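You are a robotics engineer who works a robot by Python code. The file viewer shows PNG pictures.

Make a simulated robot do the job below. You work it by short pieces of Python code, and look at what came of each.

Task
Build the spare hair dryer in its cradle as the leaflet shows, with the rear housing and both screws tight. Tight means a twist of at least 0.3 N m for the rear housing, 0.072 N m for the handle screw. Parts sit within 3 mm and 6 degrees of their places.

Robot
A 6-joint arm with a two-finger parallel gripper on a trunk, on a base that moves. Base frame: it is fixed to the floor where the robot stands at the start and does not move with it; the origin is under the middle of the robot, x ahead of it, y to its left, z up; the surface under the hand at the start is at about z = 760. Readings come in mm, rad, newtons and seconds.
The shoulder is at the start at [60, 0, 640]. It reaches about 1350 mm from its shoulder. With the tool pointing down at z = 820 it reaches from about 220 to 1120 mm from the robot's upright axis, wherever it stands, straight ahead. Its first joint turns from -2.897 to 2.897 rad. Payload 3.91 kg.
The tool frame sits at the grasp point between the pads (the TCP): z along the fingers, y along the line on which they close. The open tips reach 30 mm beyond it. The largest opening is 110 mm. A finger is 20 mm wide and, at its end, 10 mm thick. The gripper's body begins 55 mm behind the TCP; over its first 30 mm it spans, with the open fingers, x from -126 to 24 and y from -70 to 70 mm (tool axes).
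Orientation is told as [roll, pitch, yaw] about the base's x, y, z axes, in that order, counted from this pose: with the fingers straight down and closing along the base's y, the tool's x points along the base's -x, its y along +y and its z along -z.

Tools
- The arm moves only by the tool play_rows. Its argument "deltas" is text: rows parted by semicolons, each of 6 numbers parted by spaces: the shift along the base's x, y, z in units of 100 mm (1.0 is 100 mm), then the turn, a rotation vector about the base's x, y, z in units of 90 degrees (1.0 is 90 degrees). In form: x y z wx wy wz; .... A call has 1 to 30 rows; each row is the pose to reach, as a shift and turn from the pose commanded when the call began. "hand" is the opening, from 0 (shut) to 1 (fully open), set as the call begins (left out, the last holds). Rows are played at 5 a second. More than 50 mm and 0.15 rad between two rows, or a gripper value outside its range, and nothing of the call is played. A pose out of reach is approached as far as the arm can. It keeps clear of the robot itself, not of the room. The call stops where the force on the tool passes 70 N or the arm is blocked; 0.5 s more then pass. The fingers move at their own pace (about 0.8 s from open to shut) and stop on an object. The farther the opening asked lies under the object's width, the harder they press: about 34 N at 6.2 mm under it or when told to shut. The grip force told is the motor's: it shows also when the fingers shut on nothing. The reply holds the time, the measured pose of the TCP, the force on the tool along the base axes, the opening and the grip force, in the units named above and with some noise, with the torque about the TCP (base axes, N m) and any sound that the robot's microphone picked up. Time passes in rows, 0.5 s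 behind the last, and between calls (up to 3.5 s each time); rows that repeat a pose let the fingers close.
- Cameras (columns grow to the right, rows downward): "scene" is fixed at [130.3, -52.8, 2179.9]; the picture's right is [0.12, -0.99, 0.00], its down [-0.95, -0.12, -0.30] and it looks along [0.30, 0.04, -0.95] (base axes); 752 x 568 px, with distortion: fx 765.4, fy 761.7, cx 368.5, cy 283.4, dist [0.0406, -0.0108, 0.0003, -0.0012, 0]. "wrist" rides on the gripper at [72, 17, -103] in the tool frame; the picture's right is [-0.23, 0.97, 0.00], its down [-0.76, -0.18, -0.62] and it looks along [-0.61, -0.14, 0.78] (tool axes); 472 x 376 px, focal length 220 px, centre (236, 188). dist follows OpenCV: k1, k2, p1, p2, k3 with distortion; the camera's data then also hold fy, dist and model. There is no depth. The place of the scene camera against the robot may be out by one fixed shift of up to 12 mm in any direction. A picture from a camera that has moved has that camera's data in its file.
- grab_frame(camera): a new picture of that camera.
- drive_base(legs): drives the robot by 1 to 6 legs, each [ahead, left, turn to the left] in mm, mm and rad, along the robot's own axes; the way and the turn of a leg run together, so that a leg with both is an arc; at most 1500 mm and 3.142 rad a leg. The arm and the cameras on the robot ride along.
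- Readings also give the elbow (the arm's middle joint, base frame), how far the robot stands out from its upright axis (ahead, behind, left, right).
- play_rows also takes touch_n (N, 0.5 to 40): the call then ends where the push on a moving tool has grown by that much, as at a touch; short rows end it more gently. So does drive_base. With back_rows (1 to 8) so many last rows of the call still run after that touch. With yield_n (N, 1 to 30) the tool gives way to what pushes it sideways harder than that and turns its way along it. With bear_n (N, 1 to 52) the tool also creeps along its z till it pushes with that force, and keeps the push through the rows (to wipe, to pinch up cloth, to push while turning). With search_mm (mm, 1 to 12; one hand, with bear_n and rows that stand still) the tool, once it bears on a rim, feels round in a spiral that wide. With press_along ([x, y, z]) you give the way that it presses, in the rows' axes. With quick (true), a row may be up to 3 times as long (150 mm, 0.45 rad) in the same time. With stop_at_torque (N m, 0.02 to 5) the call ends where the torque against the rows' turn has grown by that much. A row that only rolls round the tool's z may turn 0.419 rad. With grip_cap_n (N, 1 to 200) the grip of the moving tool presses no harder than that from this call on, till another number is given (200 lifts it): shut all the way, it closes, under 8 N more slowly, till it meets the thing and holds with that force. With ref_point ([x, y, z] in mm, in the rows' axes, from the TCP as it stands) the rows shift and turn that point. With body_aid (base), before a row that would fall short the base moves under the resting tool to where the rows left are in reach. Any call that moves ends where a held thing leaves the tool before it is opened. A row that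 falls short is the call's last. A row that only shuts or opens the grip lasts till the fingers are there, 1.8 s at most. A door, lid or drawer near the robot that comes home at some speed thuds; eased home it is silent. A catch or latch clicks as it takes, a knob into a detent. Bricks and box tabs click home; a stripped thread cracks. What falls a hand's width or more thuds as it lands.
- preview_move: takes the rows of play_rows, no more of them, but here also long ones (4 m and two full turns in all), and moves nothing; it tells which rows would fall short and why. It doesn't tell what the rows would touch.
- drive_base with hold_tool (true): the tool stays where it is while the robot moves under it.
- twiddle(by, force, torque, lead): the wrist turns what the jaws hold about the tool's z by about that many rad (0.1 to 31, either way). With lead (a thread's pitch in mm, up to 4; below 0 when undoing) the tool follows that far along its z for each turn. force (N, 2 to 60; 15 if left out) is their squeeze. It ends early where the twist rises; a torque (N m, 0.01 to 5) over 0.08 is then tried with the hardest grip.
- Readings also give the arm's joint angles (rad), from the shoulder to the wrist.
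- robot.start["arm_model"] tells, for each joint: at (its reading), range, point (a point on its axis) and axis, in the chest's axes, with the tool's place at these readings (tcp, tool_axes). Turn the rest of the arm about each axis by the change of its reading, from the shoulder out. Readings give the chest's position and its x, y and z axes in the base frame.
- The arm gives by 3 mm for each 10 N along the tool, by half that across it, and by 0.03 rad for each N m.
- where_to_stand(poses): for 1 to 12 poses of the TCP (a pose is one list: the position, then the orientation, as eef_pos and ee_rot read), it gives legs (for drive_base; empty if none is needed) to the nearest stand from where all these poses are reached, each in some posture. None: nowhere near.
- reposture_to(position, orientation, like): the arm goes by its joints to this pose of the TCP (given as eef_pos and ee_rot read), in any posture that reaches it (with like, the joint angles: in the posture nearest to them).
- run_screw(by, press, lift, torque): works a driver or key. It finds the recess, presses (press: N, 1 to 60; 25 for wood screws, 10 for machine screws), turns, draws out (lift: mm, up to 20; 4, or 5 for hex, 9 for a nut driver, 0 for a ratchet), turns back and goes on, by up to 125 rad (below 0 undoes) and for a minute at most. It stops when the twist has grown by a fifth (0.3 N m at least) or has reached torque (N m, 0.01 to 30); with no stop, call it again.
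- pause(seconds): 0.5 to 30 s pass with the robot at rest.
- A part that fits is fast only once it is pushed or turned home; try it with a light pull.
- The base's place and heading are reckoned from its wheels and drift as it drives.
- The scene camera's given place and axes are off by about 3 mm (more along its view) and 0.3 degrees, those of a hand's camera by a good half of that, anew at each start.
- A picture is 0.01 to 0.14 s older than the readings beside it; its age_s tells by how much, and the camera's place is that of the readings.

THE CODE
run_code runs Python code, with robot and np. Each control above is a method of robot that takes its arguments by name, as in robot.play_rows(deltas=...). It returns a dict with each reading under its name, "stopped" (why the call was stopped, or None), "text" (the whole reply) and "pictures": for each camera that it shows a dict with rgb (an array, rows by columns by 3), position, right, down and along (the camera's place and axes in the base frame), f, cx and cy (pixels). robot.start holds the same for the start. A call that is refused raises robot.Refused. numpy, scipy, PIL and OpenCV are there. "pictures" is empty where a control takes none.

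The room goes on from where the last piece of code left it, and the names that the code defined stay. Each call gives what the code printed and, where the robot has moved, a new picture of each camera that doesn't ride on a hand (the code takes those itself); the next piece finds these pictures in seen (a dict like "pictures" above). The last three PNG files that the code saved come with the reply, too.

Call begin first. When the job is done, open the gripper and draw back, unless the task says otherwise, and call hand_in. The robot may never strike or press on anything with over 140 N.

Request:
begin()

```text
The code runs in /workdir/runs/start0.
time_s: 0.0
eef_pos: [580.0, -130.1, 1122.8]
ee_rot: [0.002, 0.0, 0.0]
wrist_force: [0.1, -1.2, -0.8]
torque: [0.01, -0.03, 0.02]
grip_width: 109.8
gripper_force: 0.2
joint angles: [0.246, -0.093, 0.0, 1.573, 0.0, 1.66, -0.246]
elbow: [52.5, 4.1, 1233.2]
robot x, y, heading: [-2.4, -2.6, 0.0]
stands out: [707.0, 305.0, 305.0, 305.0]
chest position: [62.7, -0.0, 639.4]
chest axes: [[1.0, 0.0, -0.0025], [0.0, 1.0, 0.0004], [0.0025, -0.0004, 1.0]]
at 0 s; pictures: scene
```

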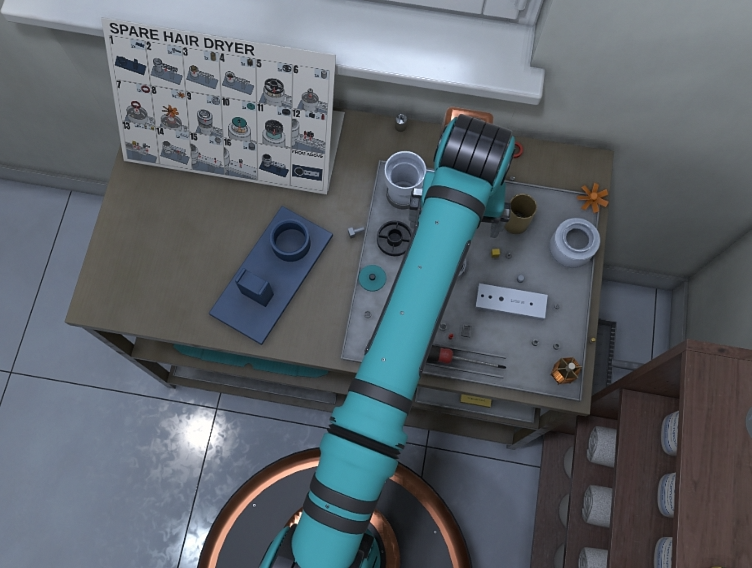

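```python
from PIL import Image
import cv2, os
print(robot.start.keys())
print(robot.start['arm_model'])
s=robot.start['pictures']['scene']
print({k:v for k,v in s.items() if k!='rgb'})
w=robot.grab_frame(camera='wrist')
print(w.keys()); print(w['text'])
p=w['pictures']['wrist']
print({k:v for k,v in p.items() if k!='rgb'})
Image.fromarray(p['rgb']).resize((944,752),Image.LANCZOS).save('w.png')
im=Image.fromarray(s['rgb'])
im.crop((90,10,350,200)).resize((1300,950),Image.LANCZOS).save('leaf.png')
im.crop((330,90,630,420)).resize((1200,1320),Image.LANCZOS).save('tray.png')
```

```text
dict_keys(['stopped', 'text', 'time_s', 'eef_pos', 'ee_rot', 'wrist_force', 'torque', 'grip_width', 'gripper_force', 'joint angles', 'elbow', 'robot x, y, heading', 'stands out', 'chest position', 'chest axes', 'pictures', 'arm_model'])
{'at': [0.24696, -0.09215, 0.0, 1.57219, 0.0007, 1.65894, -0.24696], 'range': [[-2.86234, 2.86234], [-1.46608, 2.05949], [0.0, 0.0], [0.03491, 2.56563], [-2.86234, 2.86234], [-2.00713, 2.00713], [-3.00197, 3.00197]], 'point': [[-1.2, 0.2, -149.3], [-1.6, 0.3, 0.7], [-17.9, 4.3, 177.7], [-11.4, 2.6, 595.2], [153.5, -39.0, 657.5], [512.7, -129.6, 692.2], [513.1, -129.6, 622.2]], 'axis': [[0.0025, -0.0004, -1.0], [0.2444, 0.9697, 0.0002], [0.0, 0.0, 0.0], [0.2444, 0.9697, 0.0002], [0.9655, -0.2434, 0.0931], [0.2444, 0.9697, 0.0009], [0.0052, -0.0004, -1.0]], 'slides': [False, False, False, False, False, False, False], 'tcp': [513.8, -129.6, 487.2], 'tool_axes': [[-1.0, -0.0001, -0.0052], [-0.0001, 1.0, -0.0004], [0.0052, -0.0004, -1.0]]}
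{'position': array([ 130.3,  -52.8, 2179.9]), 'right': array([ 0.1223, -0.9925,  0.    ]), 'down': array([-0.9455, -0.1165, -0.3041]), 'along': array([ 0.3018,  0.0372, -0.9526]), 'f': 765.4, 'cx': 368.5, 'cy': 283.4, 'fy': 761.7, 'dist': array([ 0.0406, -0.0108,  0.0003, -0.0012,  0.    ]), 'model': 'radial', 'age_s': 0.042}
dict_keys(['stopped', 'text', 'taken', 'pictures'])
taken
{'position': array([ 506.2, -114. , 1226. ]), 'right': array([ 2.281e-01,  9.737e-01, -1.000e-04]), 'down': array([ 0.7608, -0.1782,  0.6241]), 'along': array([ 0.6076, -0.1425, -0.7814]), 'f': 219.9, 'cx': 236.0, 'cy': 188.0, 'age_s': 0.03}
at 0 s; pictures: w.png, leaf.png, tray.png
```

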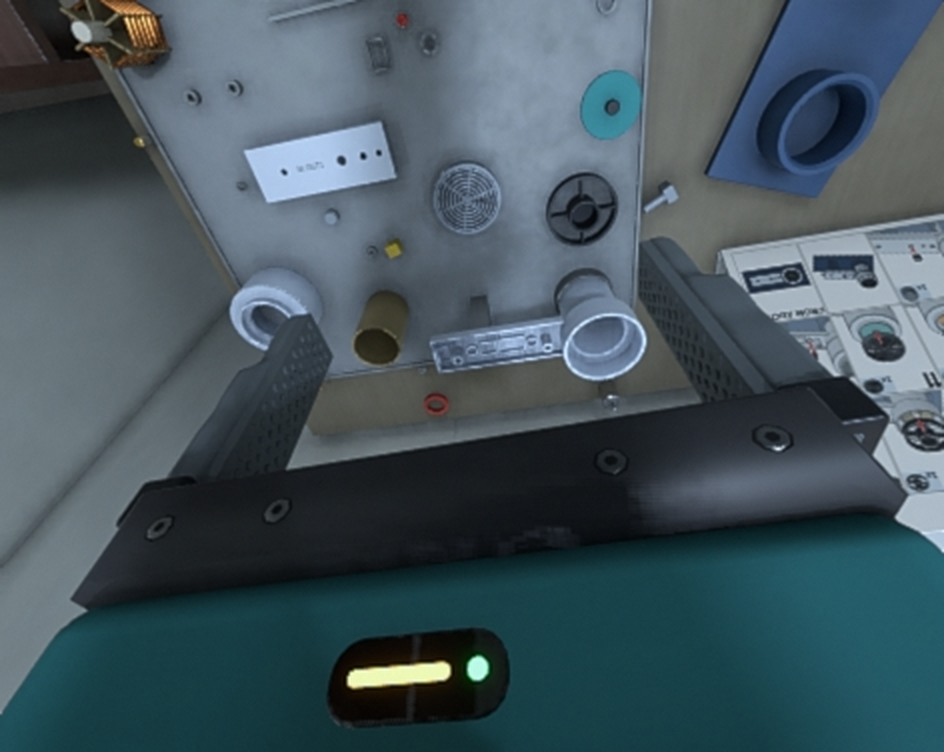

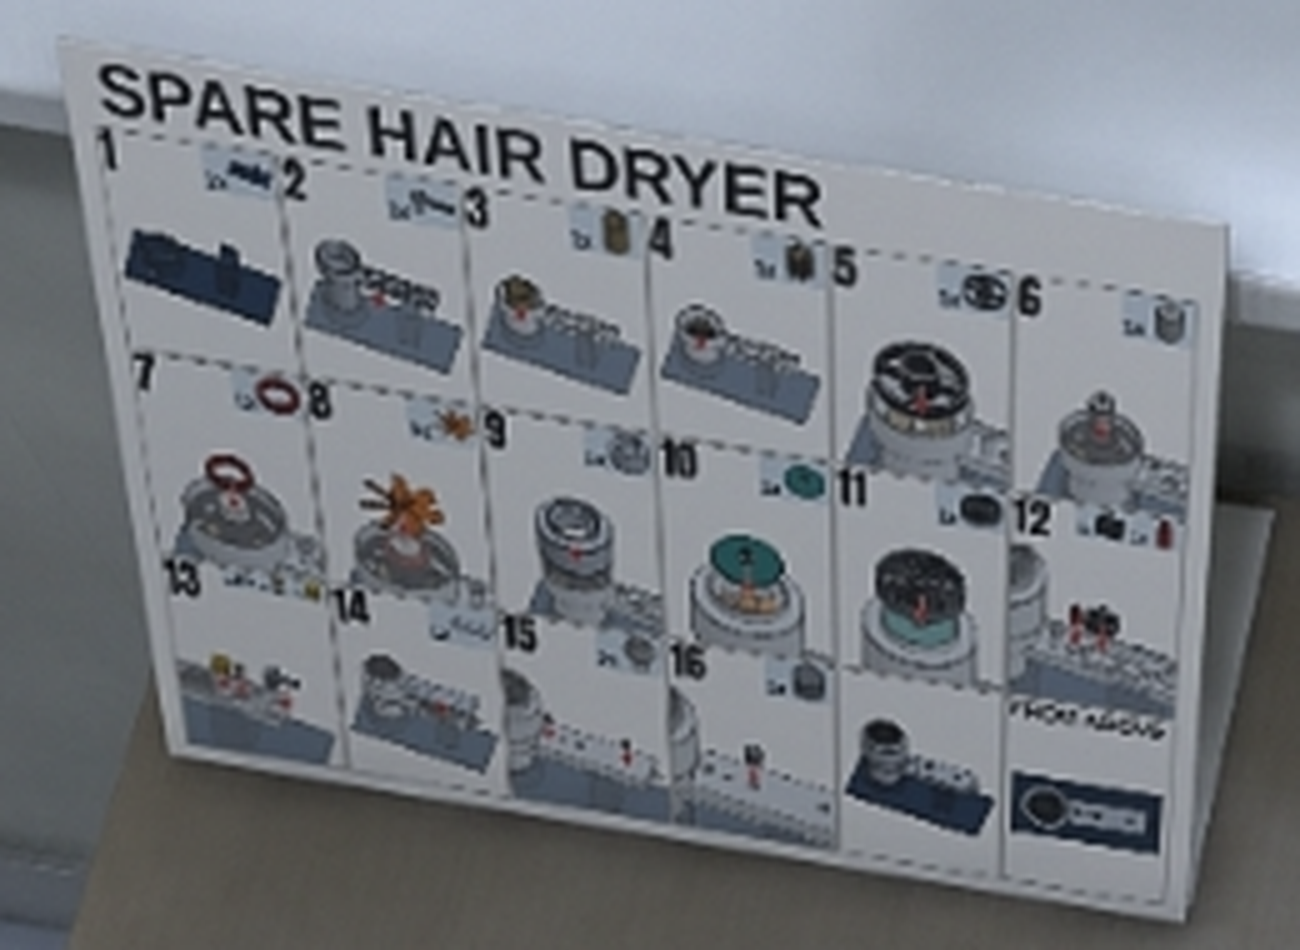

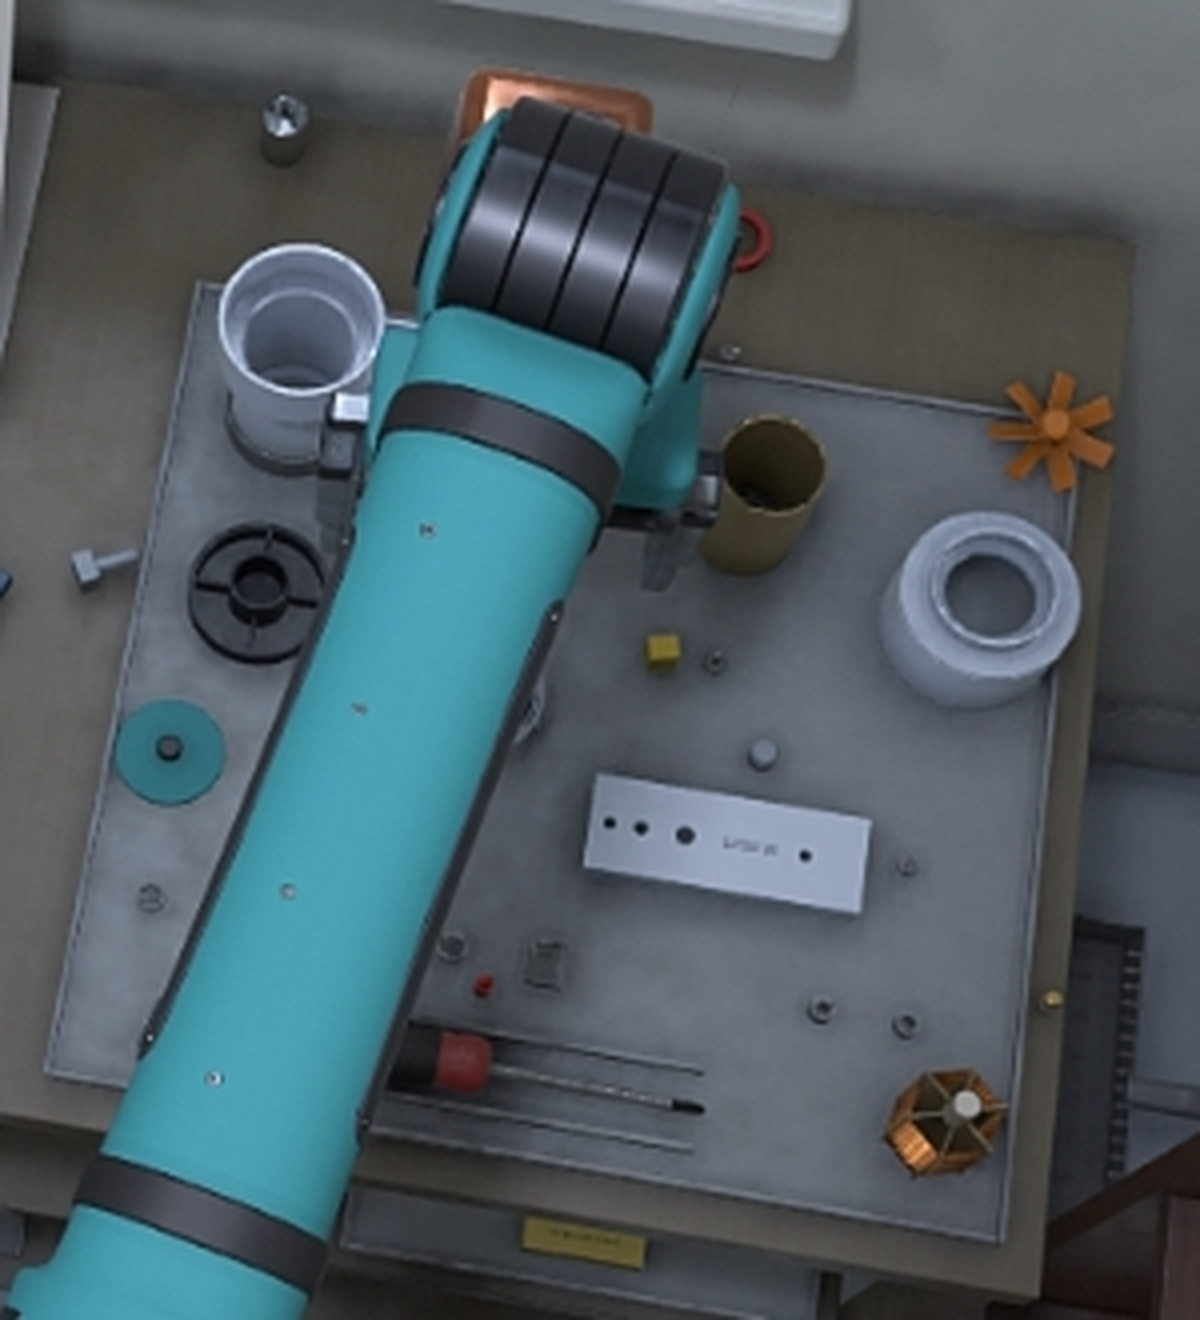

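```python
from scipy.spatial.transform import Rotation as Rot
import time, pickle
R0=np.diag([-1.,1.,-1.])
def rpy2R(r): return Rot.from_euler('xyz',r).as_matrix()@R0
def R2rpy(R): return Rot.from_matrix(R@R0.T).as_euler('xyz')
def ray(c,u,v):
    fx=c['f']; fy=c.get('fy',fx)
    x=(u-c['cx'])/fx; y=(v-c['cy'])/fy
    if 'dist' in c:
        K=np.array([[fx,0,c['cx']],[0,fy,c['cy']],[0,0,1]])
        x,y=cv2.undistortPoints(np.array([[[u,v]]],float),K,np.array(c['dist'],float))[0,0]
    d=x*np.array(c['right'])+y*np.array(c['down'])+np.array(c['along'])
    return d/np.linalg.norm(d)
def bp(c,u,v,z):
    d=ray(c,u,v); o=np.array(c['position'],float)
    return o+d*(z-o[2])/d[2]
def proj(c,P):
    P=np.atleast_2d(np.array(P,float))-np.array(c['position'])
    X=np.stack([P@c['right'],P@c['down'],P@c['along']],1)
    x=X[:,0]/X[:,2]; y=X[:,1]/X[:,2]
    if 'dist' in c:
        k1,k2,p1,p2,k3=c['dist']; r2=x*x+y*y
        g=1+k1*r2+k2*r2**2+k3*r2**3
        x,y=x*g+2*p1*x*y+p2*(r2+2*x*x), y*g+p1*(r2+2*y*y)+2*p2*x*y
    return np.stack([x*c['f']+c['cx'],y*c.get('fy',c['f'])+c['cy']],1)
S0=robot.start['pictures']['scene']
for n,(u,v,z) in dict(leafBL=(125,161,760),leafBR=(327,193,760),cr_ring=(290,238,790),cr_post=(254,283,820),crA=(283,207,765),crB=(333,234,765),crC=(261,343,765),crD=(209,314,765),
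   tFL=(66,322,760),tFR=(590,414,760),tBR=(613,150,760),trayFL=(342,358,762),trayFR=(581,400,762),trayBL=(379,161,762),housing=(405,170,850),spider=(395,238,770),filt=(372,278,765),motor=(401,119,790),ring=(515,150,765),fan=(594,196,775),rear=(580,236,810),mica=(523,206,830),heater=(567,370,800),cover=(512,301,770),driver=(445,355,775)).items():
    print(n,bp(S0,u,v,z).round())
for z in (850,900,950,1000,1050):
    print(z,bp(S0,105,19,z).round(),bp(S0,335,55,z).round())
```

```text
leafBL [781. 528. 760.]
leafBR [761. 110. 760.]
cr_ring [644. 164. 790.]
cr_post [536. 212. 820.]
crA [718. 192. 765.]
crB [672.  85. 765.]
crC [436. 190. 765.]
crD [480. 297. 765.]
tFL [433. 564. 760.]
tFR [ 379. -433.  760.]
tBR [ 928. -461.  760.]
trayFL [426.  34. 762.]
trayFR [ 402. -415.  762.]
trayBL [845.  14. 762.]
housing [787. -42. 850.]
spider [677. -38. 770.]
filt [590.  -3. 765.]
motor [931. -21. 790.]
ring [ 902. -261.  765.]
fan [ 813. -422.  775.]
rear [ 709. -389.  810.]
mica [ 749. -274.  830.]
heater [ 447. -378.  800.]
cover [ 575. -275.  770.]
driver [ 453. -157.  775.]
850 [1048.  599.  850.] [1024.  125.  850.]
900 [1014.  574.  900.] [990. 118. 900.]
950 [979. 550. 950.] [957. 112. 950.]
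1000 [ 945.  525. 1000.] [ 923.  105. 1000.]
1050 [ 910.  501. 1050.] [ 890.   98. 1050.]
at 0 s; pictures: none, as the robot has not moved
```

```python
np.set_printoptions(suppress=True,precision=3,linewidth=150)
ST={'r':robot.start}
PICS=[]
def upd(r):
    if 'eef_pos' in r: ST['r']=r
    return r
def pos(): return np.array(ST['r']['eef_pos'],float)
def ori(): return rpy2R(ST['r']['ee_rot'])
def brief(r=None):
    r=r or ST['r']
    print('t',r['time_s'],'pos',np.array(r['eef_pos']),'rot',np.array(r['ee_rot']),'F',np.array(r['wrist_force']),'T',np.array(r['torque']),'w',r['grip_width'],'gf',r['gripper_force'],'stop',r['stopped'])
    for l in r['text'].split('\n'):
        if not any(l.startswith(k) for k in ('time_s','eef_pos','ee_rot','wrist_force','torque','grip_width','gripper_force','joint angles','elbow','robot x','stands out','chest')): 
            if l.strip(): print('   |',l)
def fmt(rows): return '; '.join(' '.join('%.5f'%x for x in np.r_[np.array(d[:3])/100,np.array(d[3:])/(np.pi/2)]) for d in rows)
def play(rows,**k):
    return upd(robot.play_rows(deltas=fmt(rows),**k))
def rel(d=(0,0,0),w=(0,0,0),step=40,astep=0.12,hold=1,show=False,**k):
    d=np.array(d,float); w=np.array(w,float)
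    n=max(1,int(np.ceil(max(np.linalg.norm(d)/step,np.linalg.norm(w)/astep))))
    r=None
    while n>0:
        m=min(n,30-hold)
        rows=[np.r_[d*(i+1)/n,w*(i+1)/n] for i in range(m)]
        if m==n: rows+= [rows[-1]]*hold
        r=play(rows,**k)
        if r['stopped']: break
        d=d*(1-m/n); w=w*(1-m/n); n-=m
    if show or r['stopped']: brief(r)
    return r
def goto(p=None,R=None,**k):
    d=np.zeros(3) if p is None else np.array(p,float)-pos()
    if R is not None and np.shape(R)==(3,): R=rpy2R(R)
    w=np.zeros(3) if R is None else Rot.from_matrix(R@ori().T).as_rotvec()
    return rel(d,w,**k)
def snap(cam='wrist',n=1):
    ims=[]
    for i in range(n):
        c=robot.grab_frame(camera=cam)['pictures'][cam]; ims.append(c['rgb'].astype(np.float32))
    c=dict(c); c['rgb']=np.clip(np.mean(ims,0)+.5,0,255).astype(np.uint8); c['tcp']=pos(); c['R']=ori(); c['cam']=cam
    PICS.append(c); c['id']=len(PICS)-1
    return c
def save(c,name,k=2,box=None,flip=False):
    im=Image.fromarray(c['rgb'] if isinstance(c,dict) else c)
    if box: im=im.crop(box)
    im=im.resize((int(im.width*k),int(im.height*k)),Image.BICUBIC)
    if flip: im=im.rotate(180)
    im.save(name)
def rect(c,O,U,V,w,h,s):
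    # image of plane O+a*U+b*V, a in 0..w, b in 0..h, s px/mm
    a,b=np.meshgrid((np.arange(int(w*s))+.5)/s,(np.arange(int(h*s))+.5)/s)
    P=np.array(O,float)+a[...,None]*np.array(U,float)+b[...,None]*np.array(V,float)
    uv=proj(c,P.reshape(-1,3)).reshape(a.shape+(2,)).astype(np.float32)
    return cv2.remap(c['rgb'],uv[...,0],uv[...,1],cv2.INTER_CUBIC)
nL=np.array([-0.84,0.04,0.54]); cL=np.array([851,315,885.])
r=goto([560,315,1100],[0,-0.6,0],show=True)
c=snap(); save(c,'w.png',2,flip=True)
print(ST['r']['joint angles'])
```

```text
t 3.8 pos [ 560.   316.2 1100.3] rot [-0.005 -0.593  0.   ] F [-0.2 -0.9  0.7] T [ 0.    0.01 -0.02] w 109.8 gf 0.0 stop None
   | joints allow a turn about the tool's z of: [2.094, -3.665]
[-0.691, -0.164, 0.0, 1.749, -0.415, 1.114, 0.794]
at 4 s; pictures: scene, w.png
```

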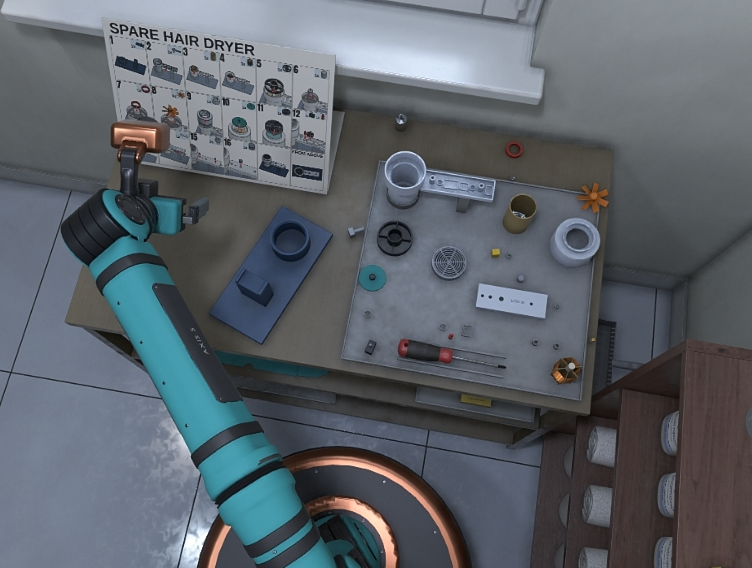

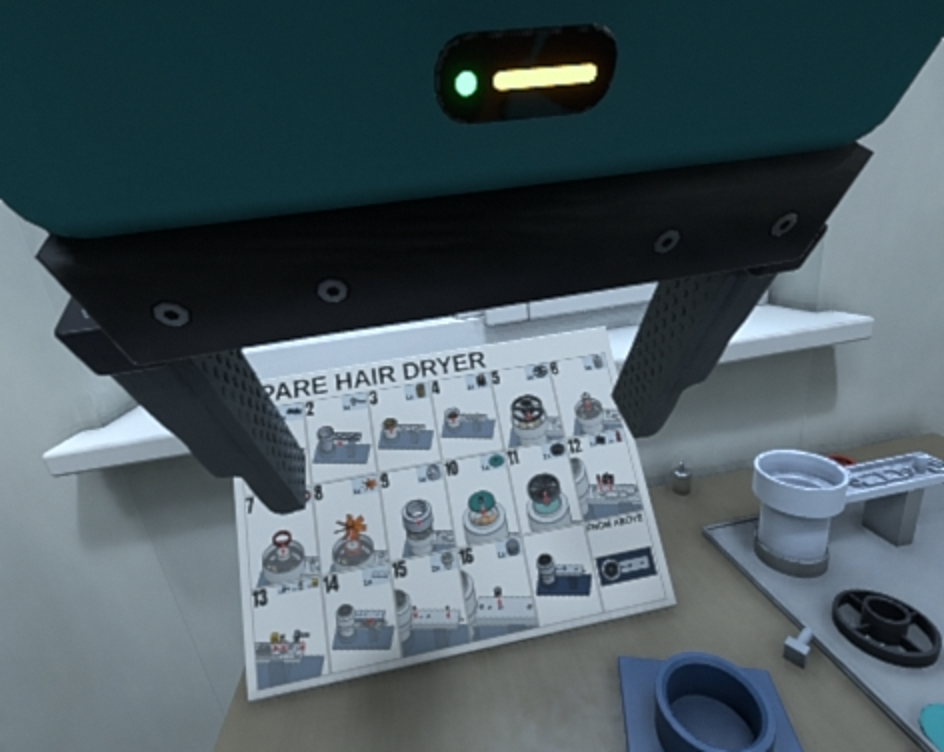

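```python
S1=snap('scene',8)
save(S1,'tray.png',4,(330,100,630,420))
save(S1,'cr.png',6,(195,195,375,355))
def unflip(x,y,k=2): return (472-x/k-.5,376-y/k-.5)
def tri(obs):
    A=np.zeros((3,3)); b=np.zeros(3)
    for c,(u,v) in obs:
        d=ray(c,u,v); M=np.eye(3)-np.outer(d,d); A+=M; b+=M@c['position']
    P=np.linalg.solve(A,b)
    return P,[np.round(proj(c,P)[0]-np.array(uv),1) for c,uv in obs]
for a,b in (((124,160.5),(249,699)),((326.5,193.5),(677,604)),((335,54.5),(606,326))):
    print(tri([(S1,a),(PICS[0],unflip(*b))]))
```

```text
(array([782.256, 529.168, 759.247]), [array([0.6, 0. ]), array([ 0.7, -0.1])])
(array([755.057, 108.641, 767.178]), [array([0.3, 0.9]), array([0.8, 0.8])])
(array([ 906.239,  100.037, 1023.97 ]), [array([0.9, 1. ]), array([0.9, 0.4])])
at 4 s; pictures: tray.png, cr.png
```

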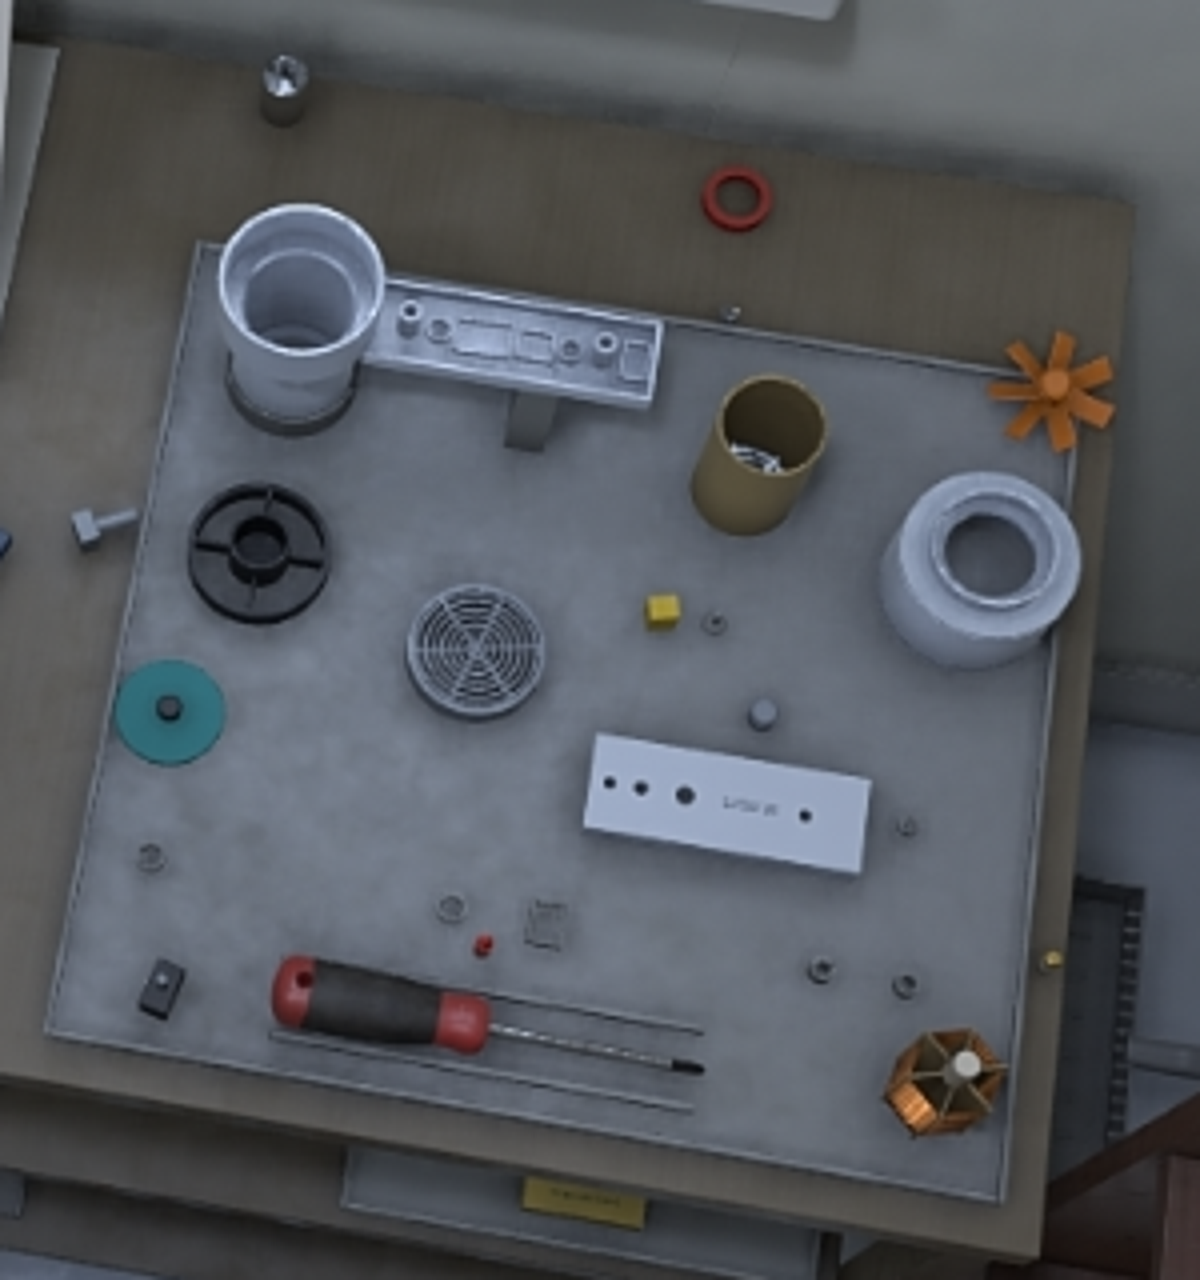

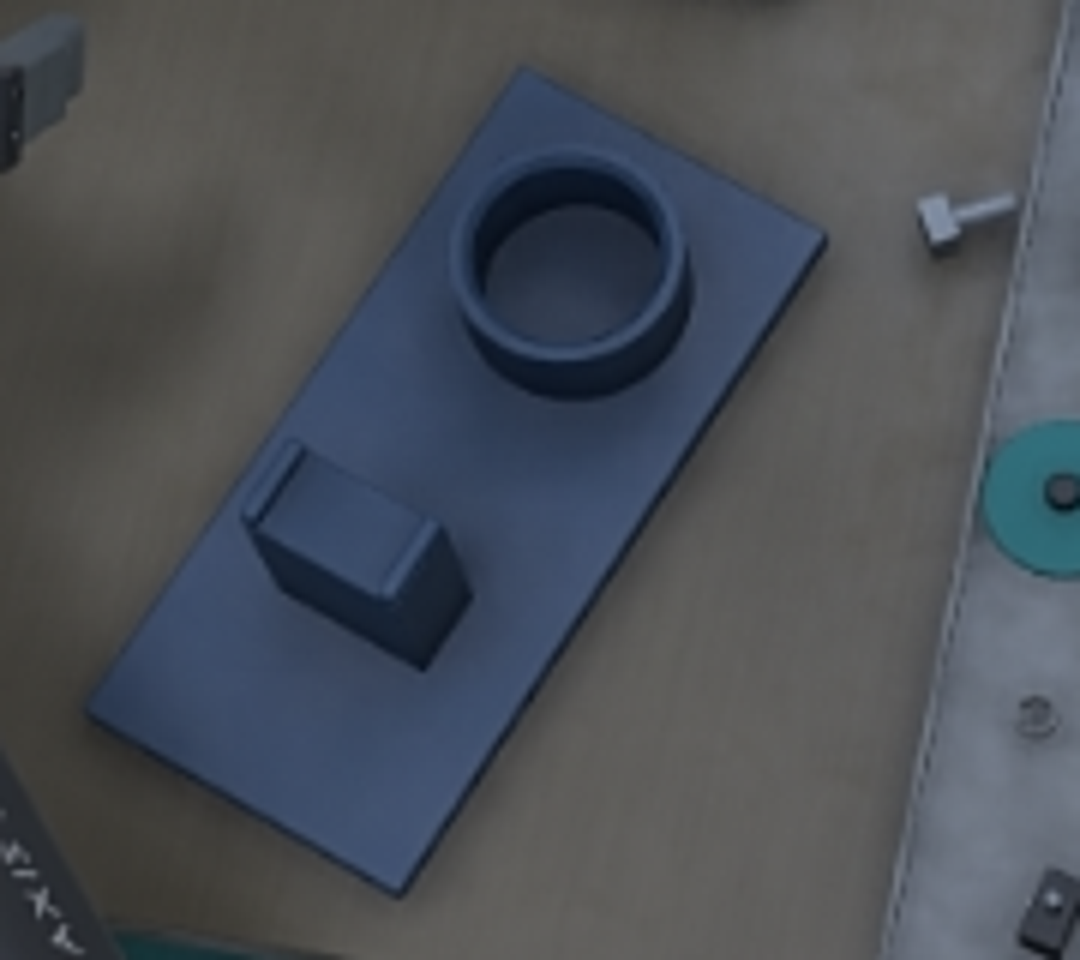

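```python
LBL=np.array([781,529,762.]); LU=np.array([-0.064,-0.998,0.]); LV=np.array([0.507,-0.0325,0.861]); LV/=np.linalg.norm(LV); LU/=np.linalg.norm(LU)
nL=np.cross(LU,LV); print(nL)
RL=np.stack([-LV,-LU,-nL],1); print(np.linalg.det(RL),R2rpy(RL))
def leafpose(a,b,d=65): return LBL+a*LU+b*LV+d*nL
LP={}
goto(leafpose(80,240,150),RL,show=True)
goto(leafpose(80,240,65),RL,show=True,step=20,touch_n=5)
c=snap(n=4); LP[(0,0)]=c
save(c,'w.png',2,flip=True)
Image.fromarray(rect(c,LBL+0*LU+290*LV,LU,-LV,160,120,7)).save('r.png')
```

```text
[-0.859  0.055  0.508]
0.9999999998309201 [-0.    -1.038 -0.064]
t 6.0 pos [ 765.9  448.6 1048.3] rot [-0.002 -1.046 -0.06 ] F [-0.1  0.  -0.5] T [ 0.   -0.03 -0.01] w 109.8 gf 0.2 stop None
   | joints allow a turn about the tool's z of: [1.571, -4.189]
t 10.1 pos [842.4 444.9 998.2] rot [-0.007 -1.034 -0.056] F [ 0.  -0.8  0.4] T [ 0.   -0.02  0.04] w 109.8 gf 0.1 stop None
   | joints allow a turn about the tool's z of: [1.571, -4.189]
at 10 s; pictures: scene, w.png, r.png
```

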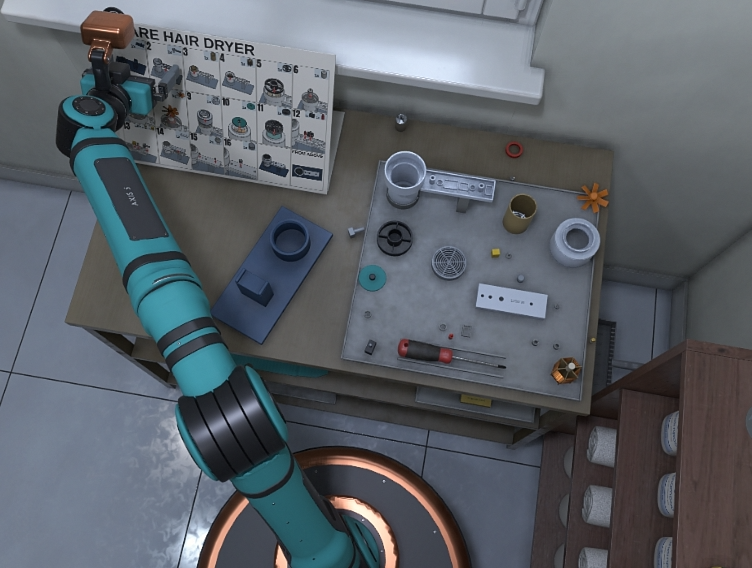

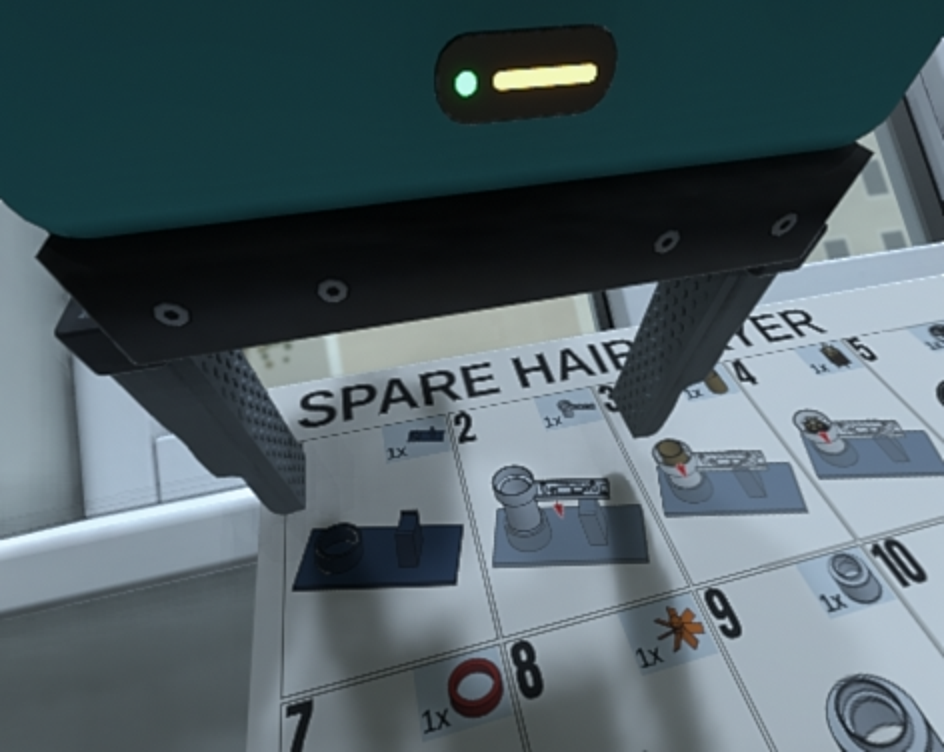

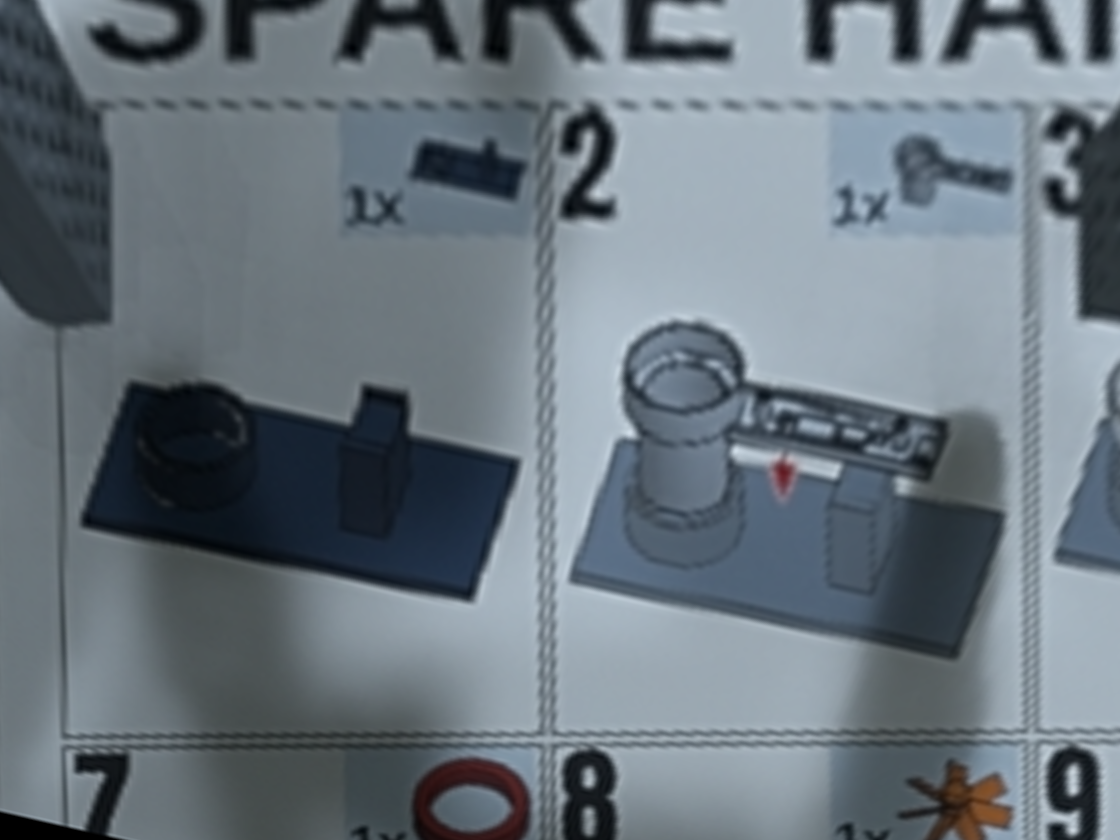

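```python
def panel(row,col,d=52):
    a=10+69*col+34+12; b=[185,95,5][row]+80
    goto(leafpose(a,b,d),RL,step=25)
    c=snap(n=3); LP[(row,col)]=c
    return c
def pimg(row,col,s=7,c=None):
    c=c or LP[(row,col)]
    im=rect(c,LBL+(6+69*col)*LU+([185,95,5][row]+94)*LV,LU,-LV,76,96,s)
    im=im.astype(float); im=np.clip(im/np.percentile(im,92)*225,0,255).astype(np.uint8)
    return im
for col in range(1,6): panel(0,col)
for col in range(5,-1,-1): panel(1,col)
brief()
Image.fromarray(np.hstack([pimg(0,c) for c in (2,3,4)])).save('a.png')
Image.fromarray(np.hstack([pimg(0,5),pimg(1,0),pimg(1,1)])).save('b.png')
Image.fromarray(np.hstack([pimg(1,c) for c in (2,3,4)])).save('c.png')
```

```text
t 23.5 pos [823.4 468.3 938.7] rot [ 0.005 -1.035 -0.065] F [-0.6 -0.3 -0.5] T [ 0.   -0.01  0.  ] w 109.8 gf 0.1 stop None
   | joints allow a turn about the tool's z of: [1.396, -4.363]
at 24 s; pictures: scene, a.png, b.png, c.png
```

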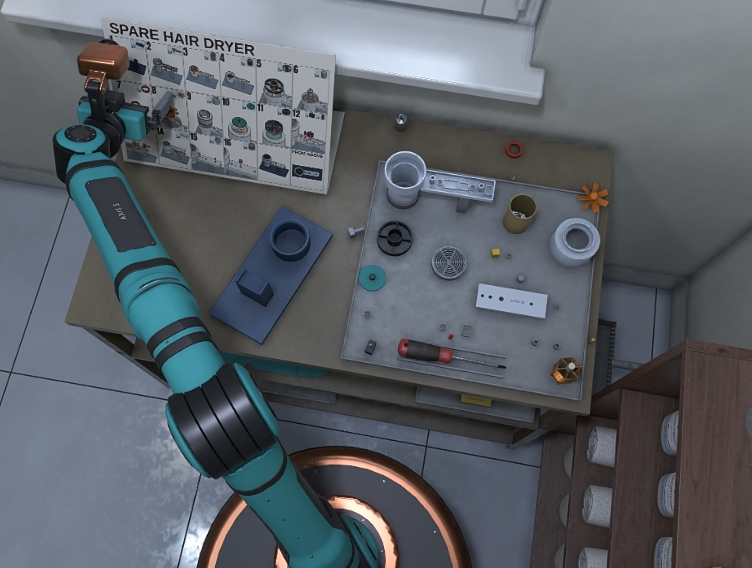

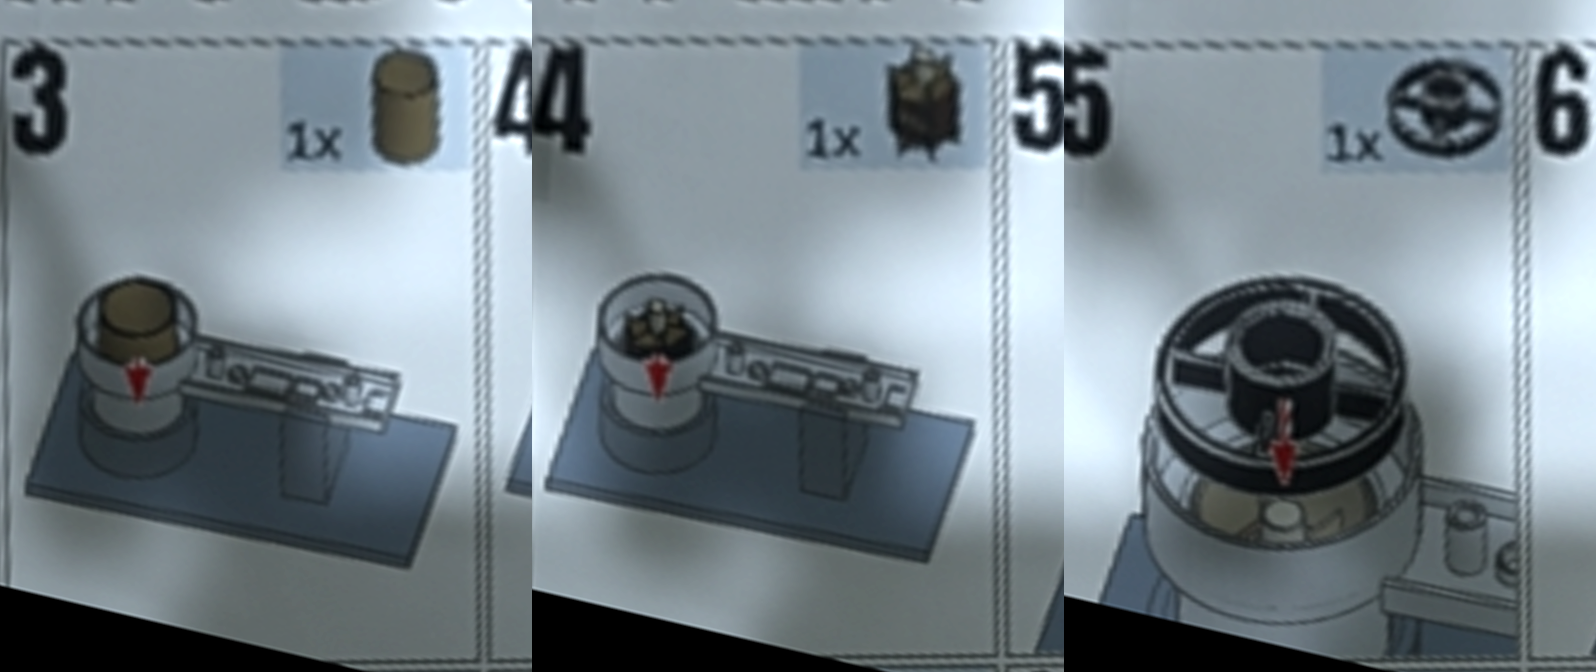

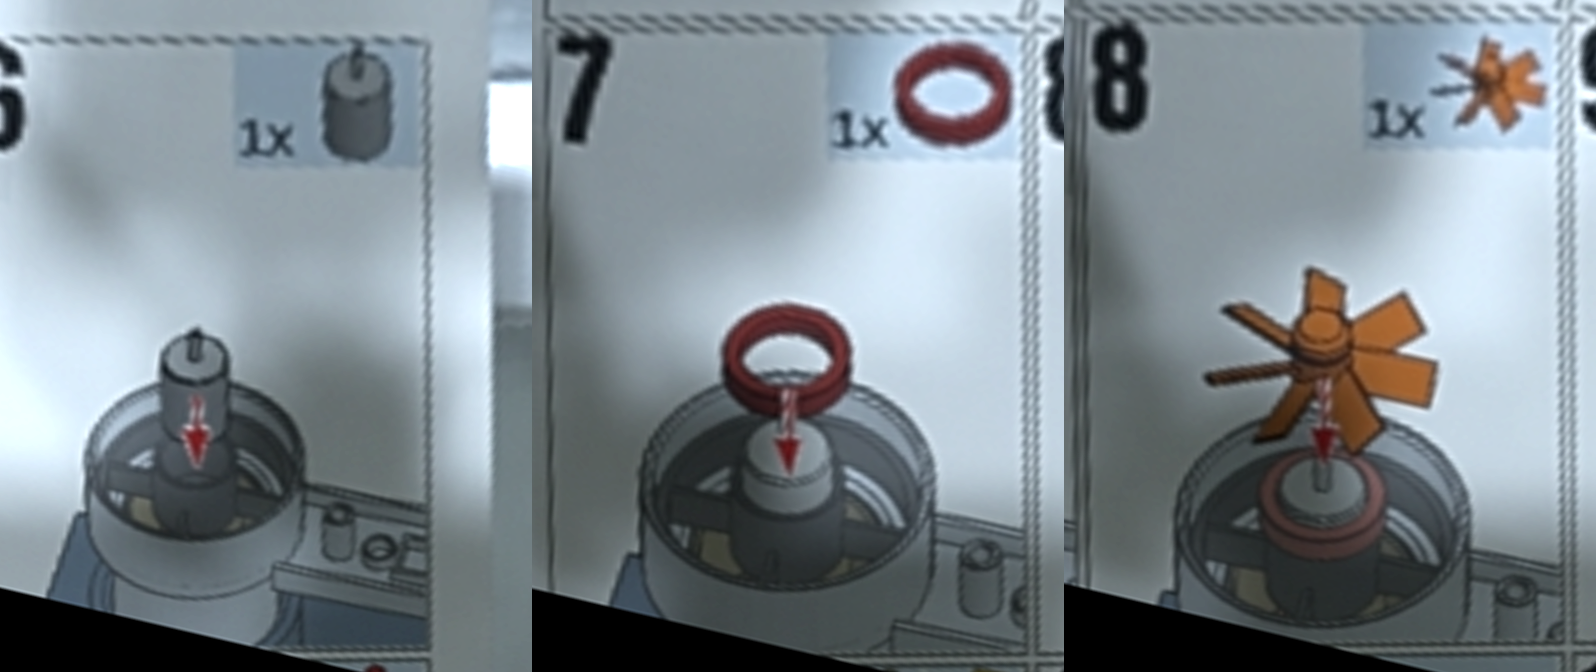

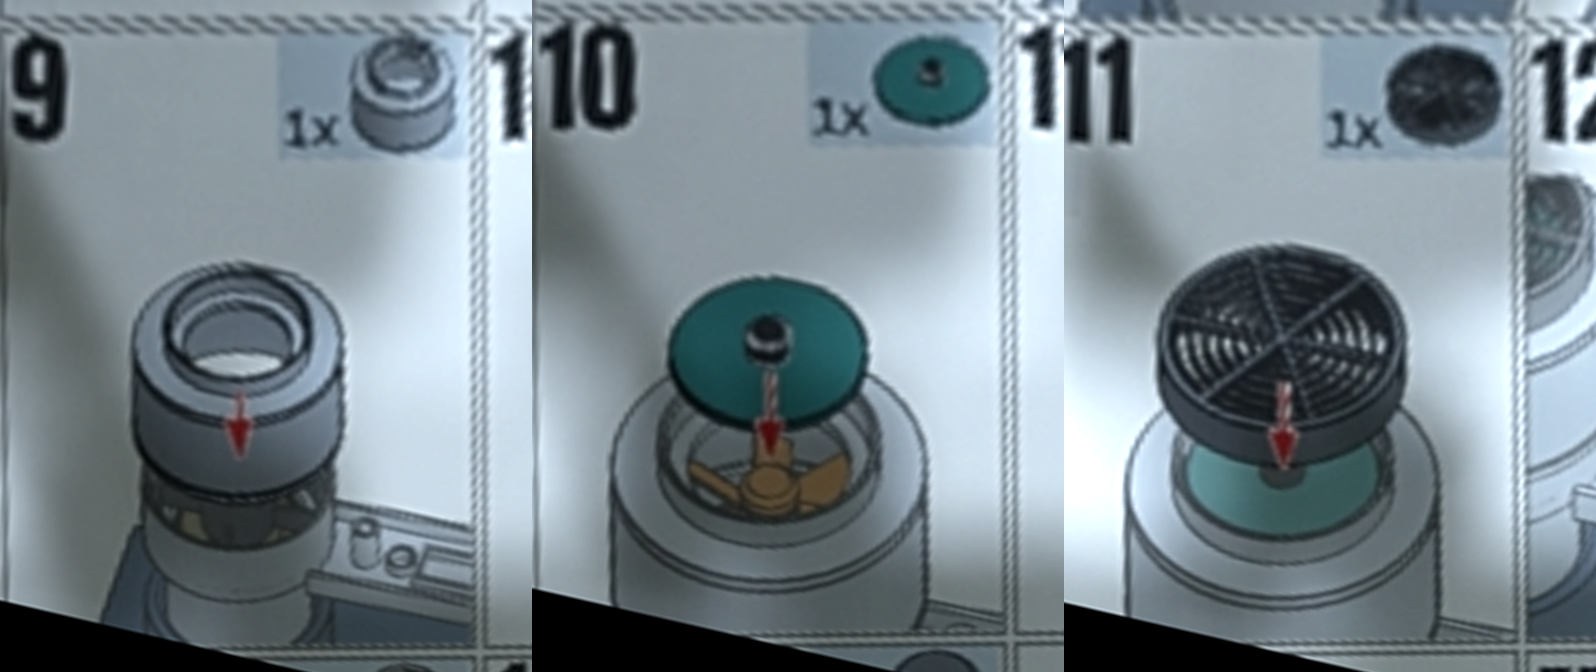

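```python
for col in range(6): panel(2,col)
brief()
Image.fromarray(np.hstack([pimg(1,5,10),pimg(2,0,10)])).save('a.png')
Image.fromarray(np.hstack([pimg(2,c) for c in (1,2,3)])).save('b.png')
Image.fromarray(np.hstack([pimg(2,c,10) for c in (4,5)])).save('c.png')
```

```text
t 31.2 pos [755.5 129.6 861.3] rot [ 0.    -1.033 -0.064] F [-0.1  0.2  0.1] T [ 0.02 -0.01  0.01] w 109.8 gf 0.0 stop None
   | joints allow a turn about the tool's z of: [1.222, -4.887]
at 31 s; pictures: scene, a.png, b.png, c.png
```

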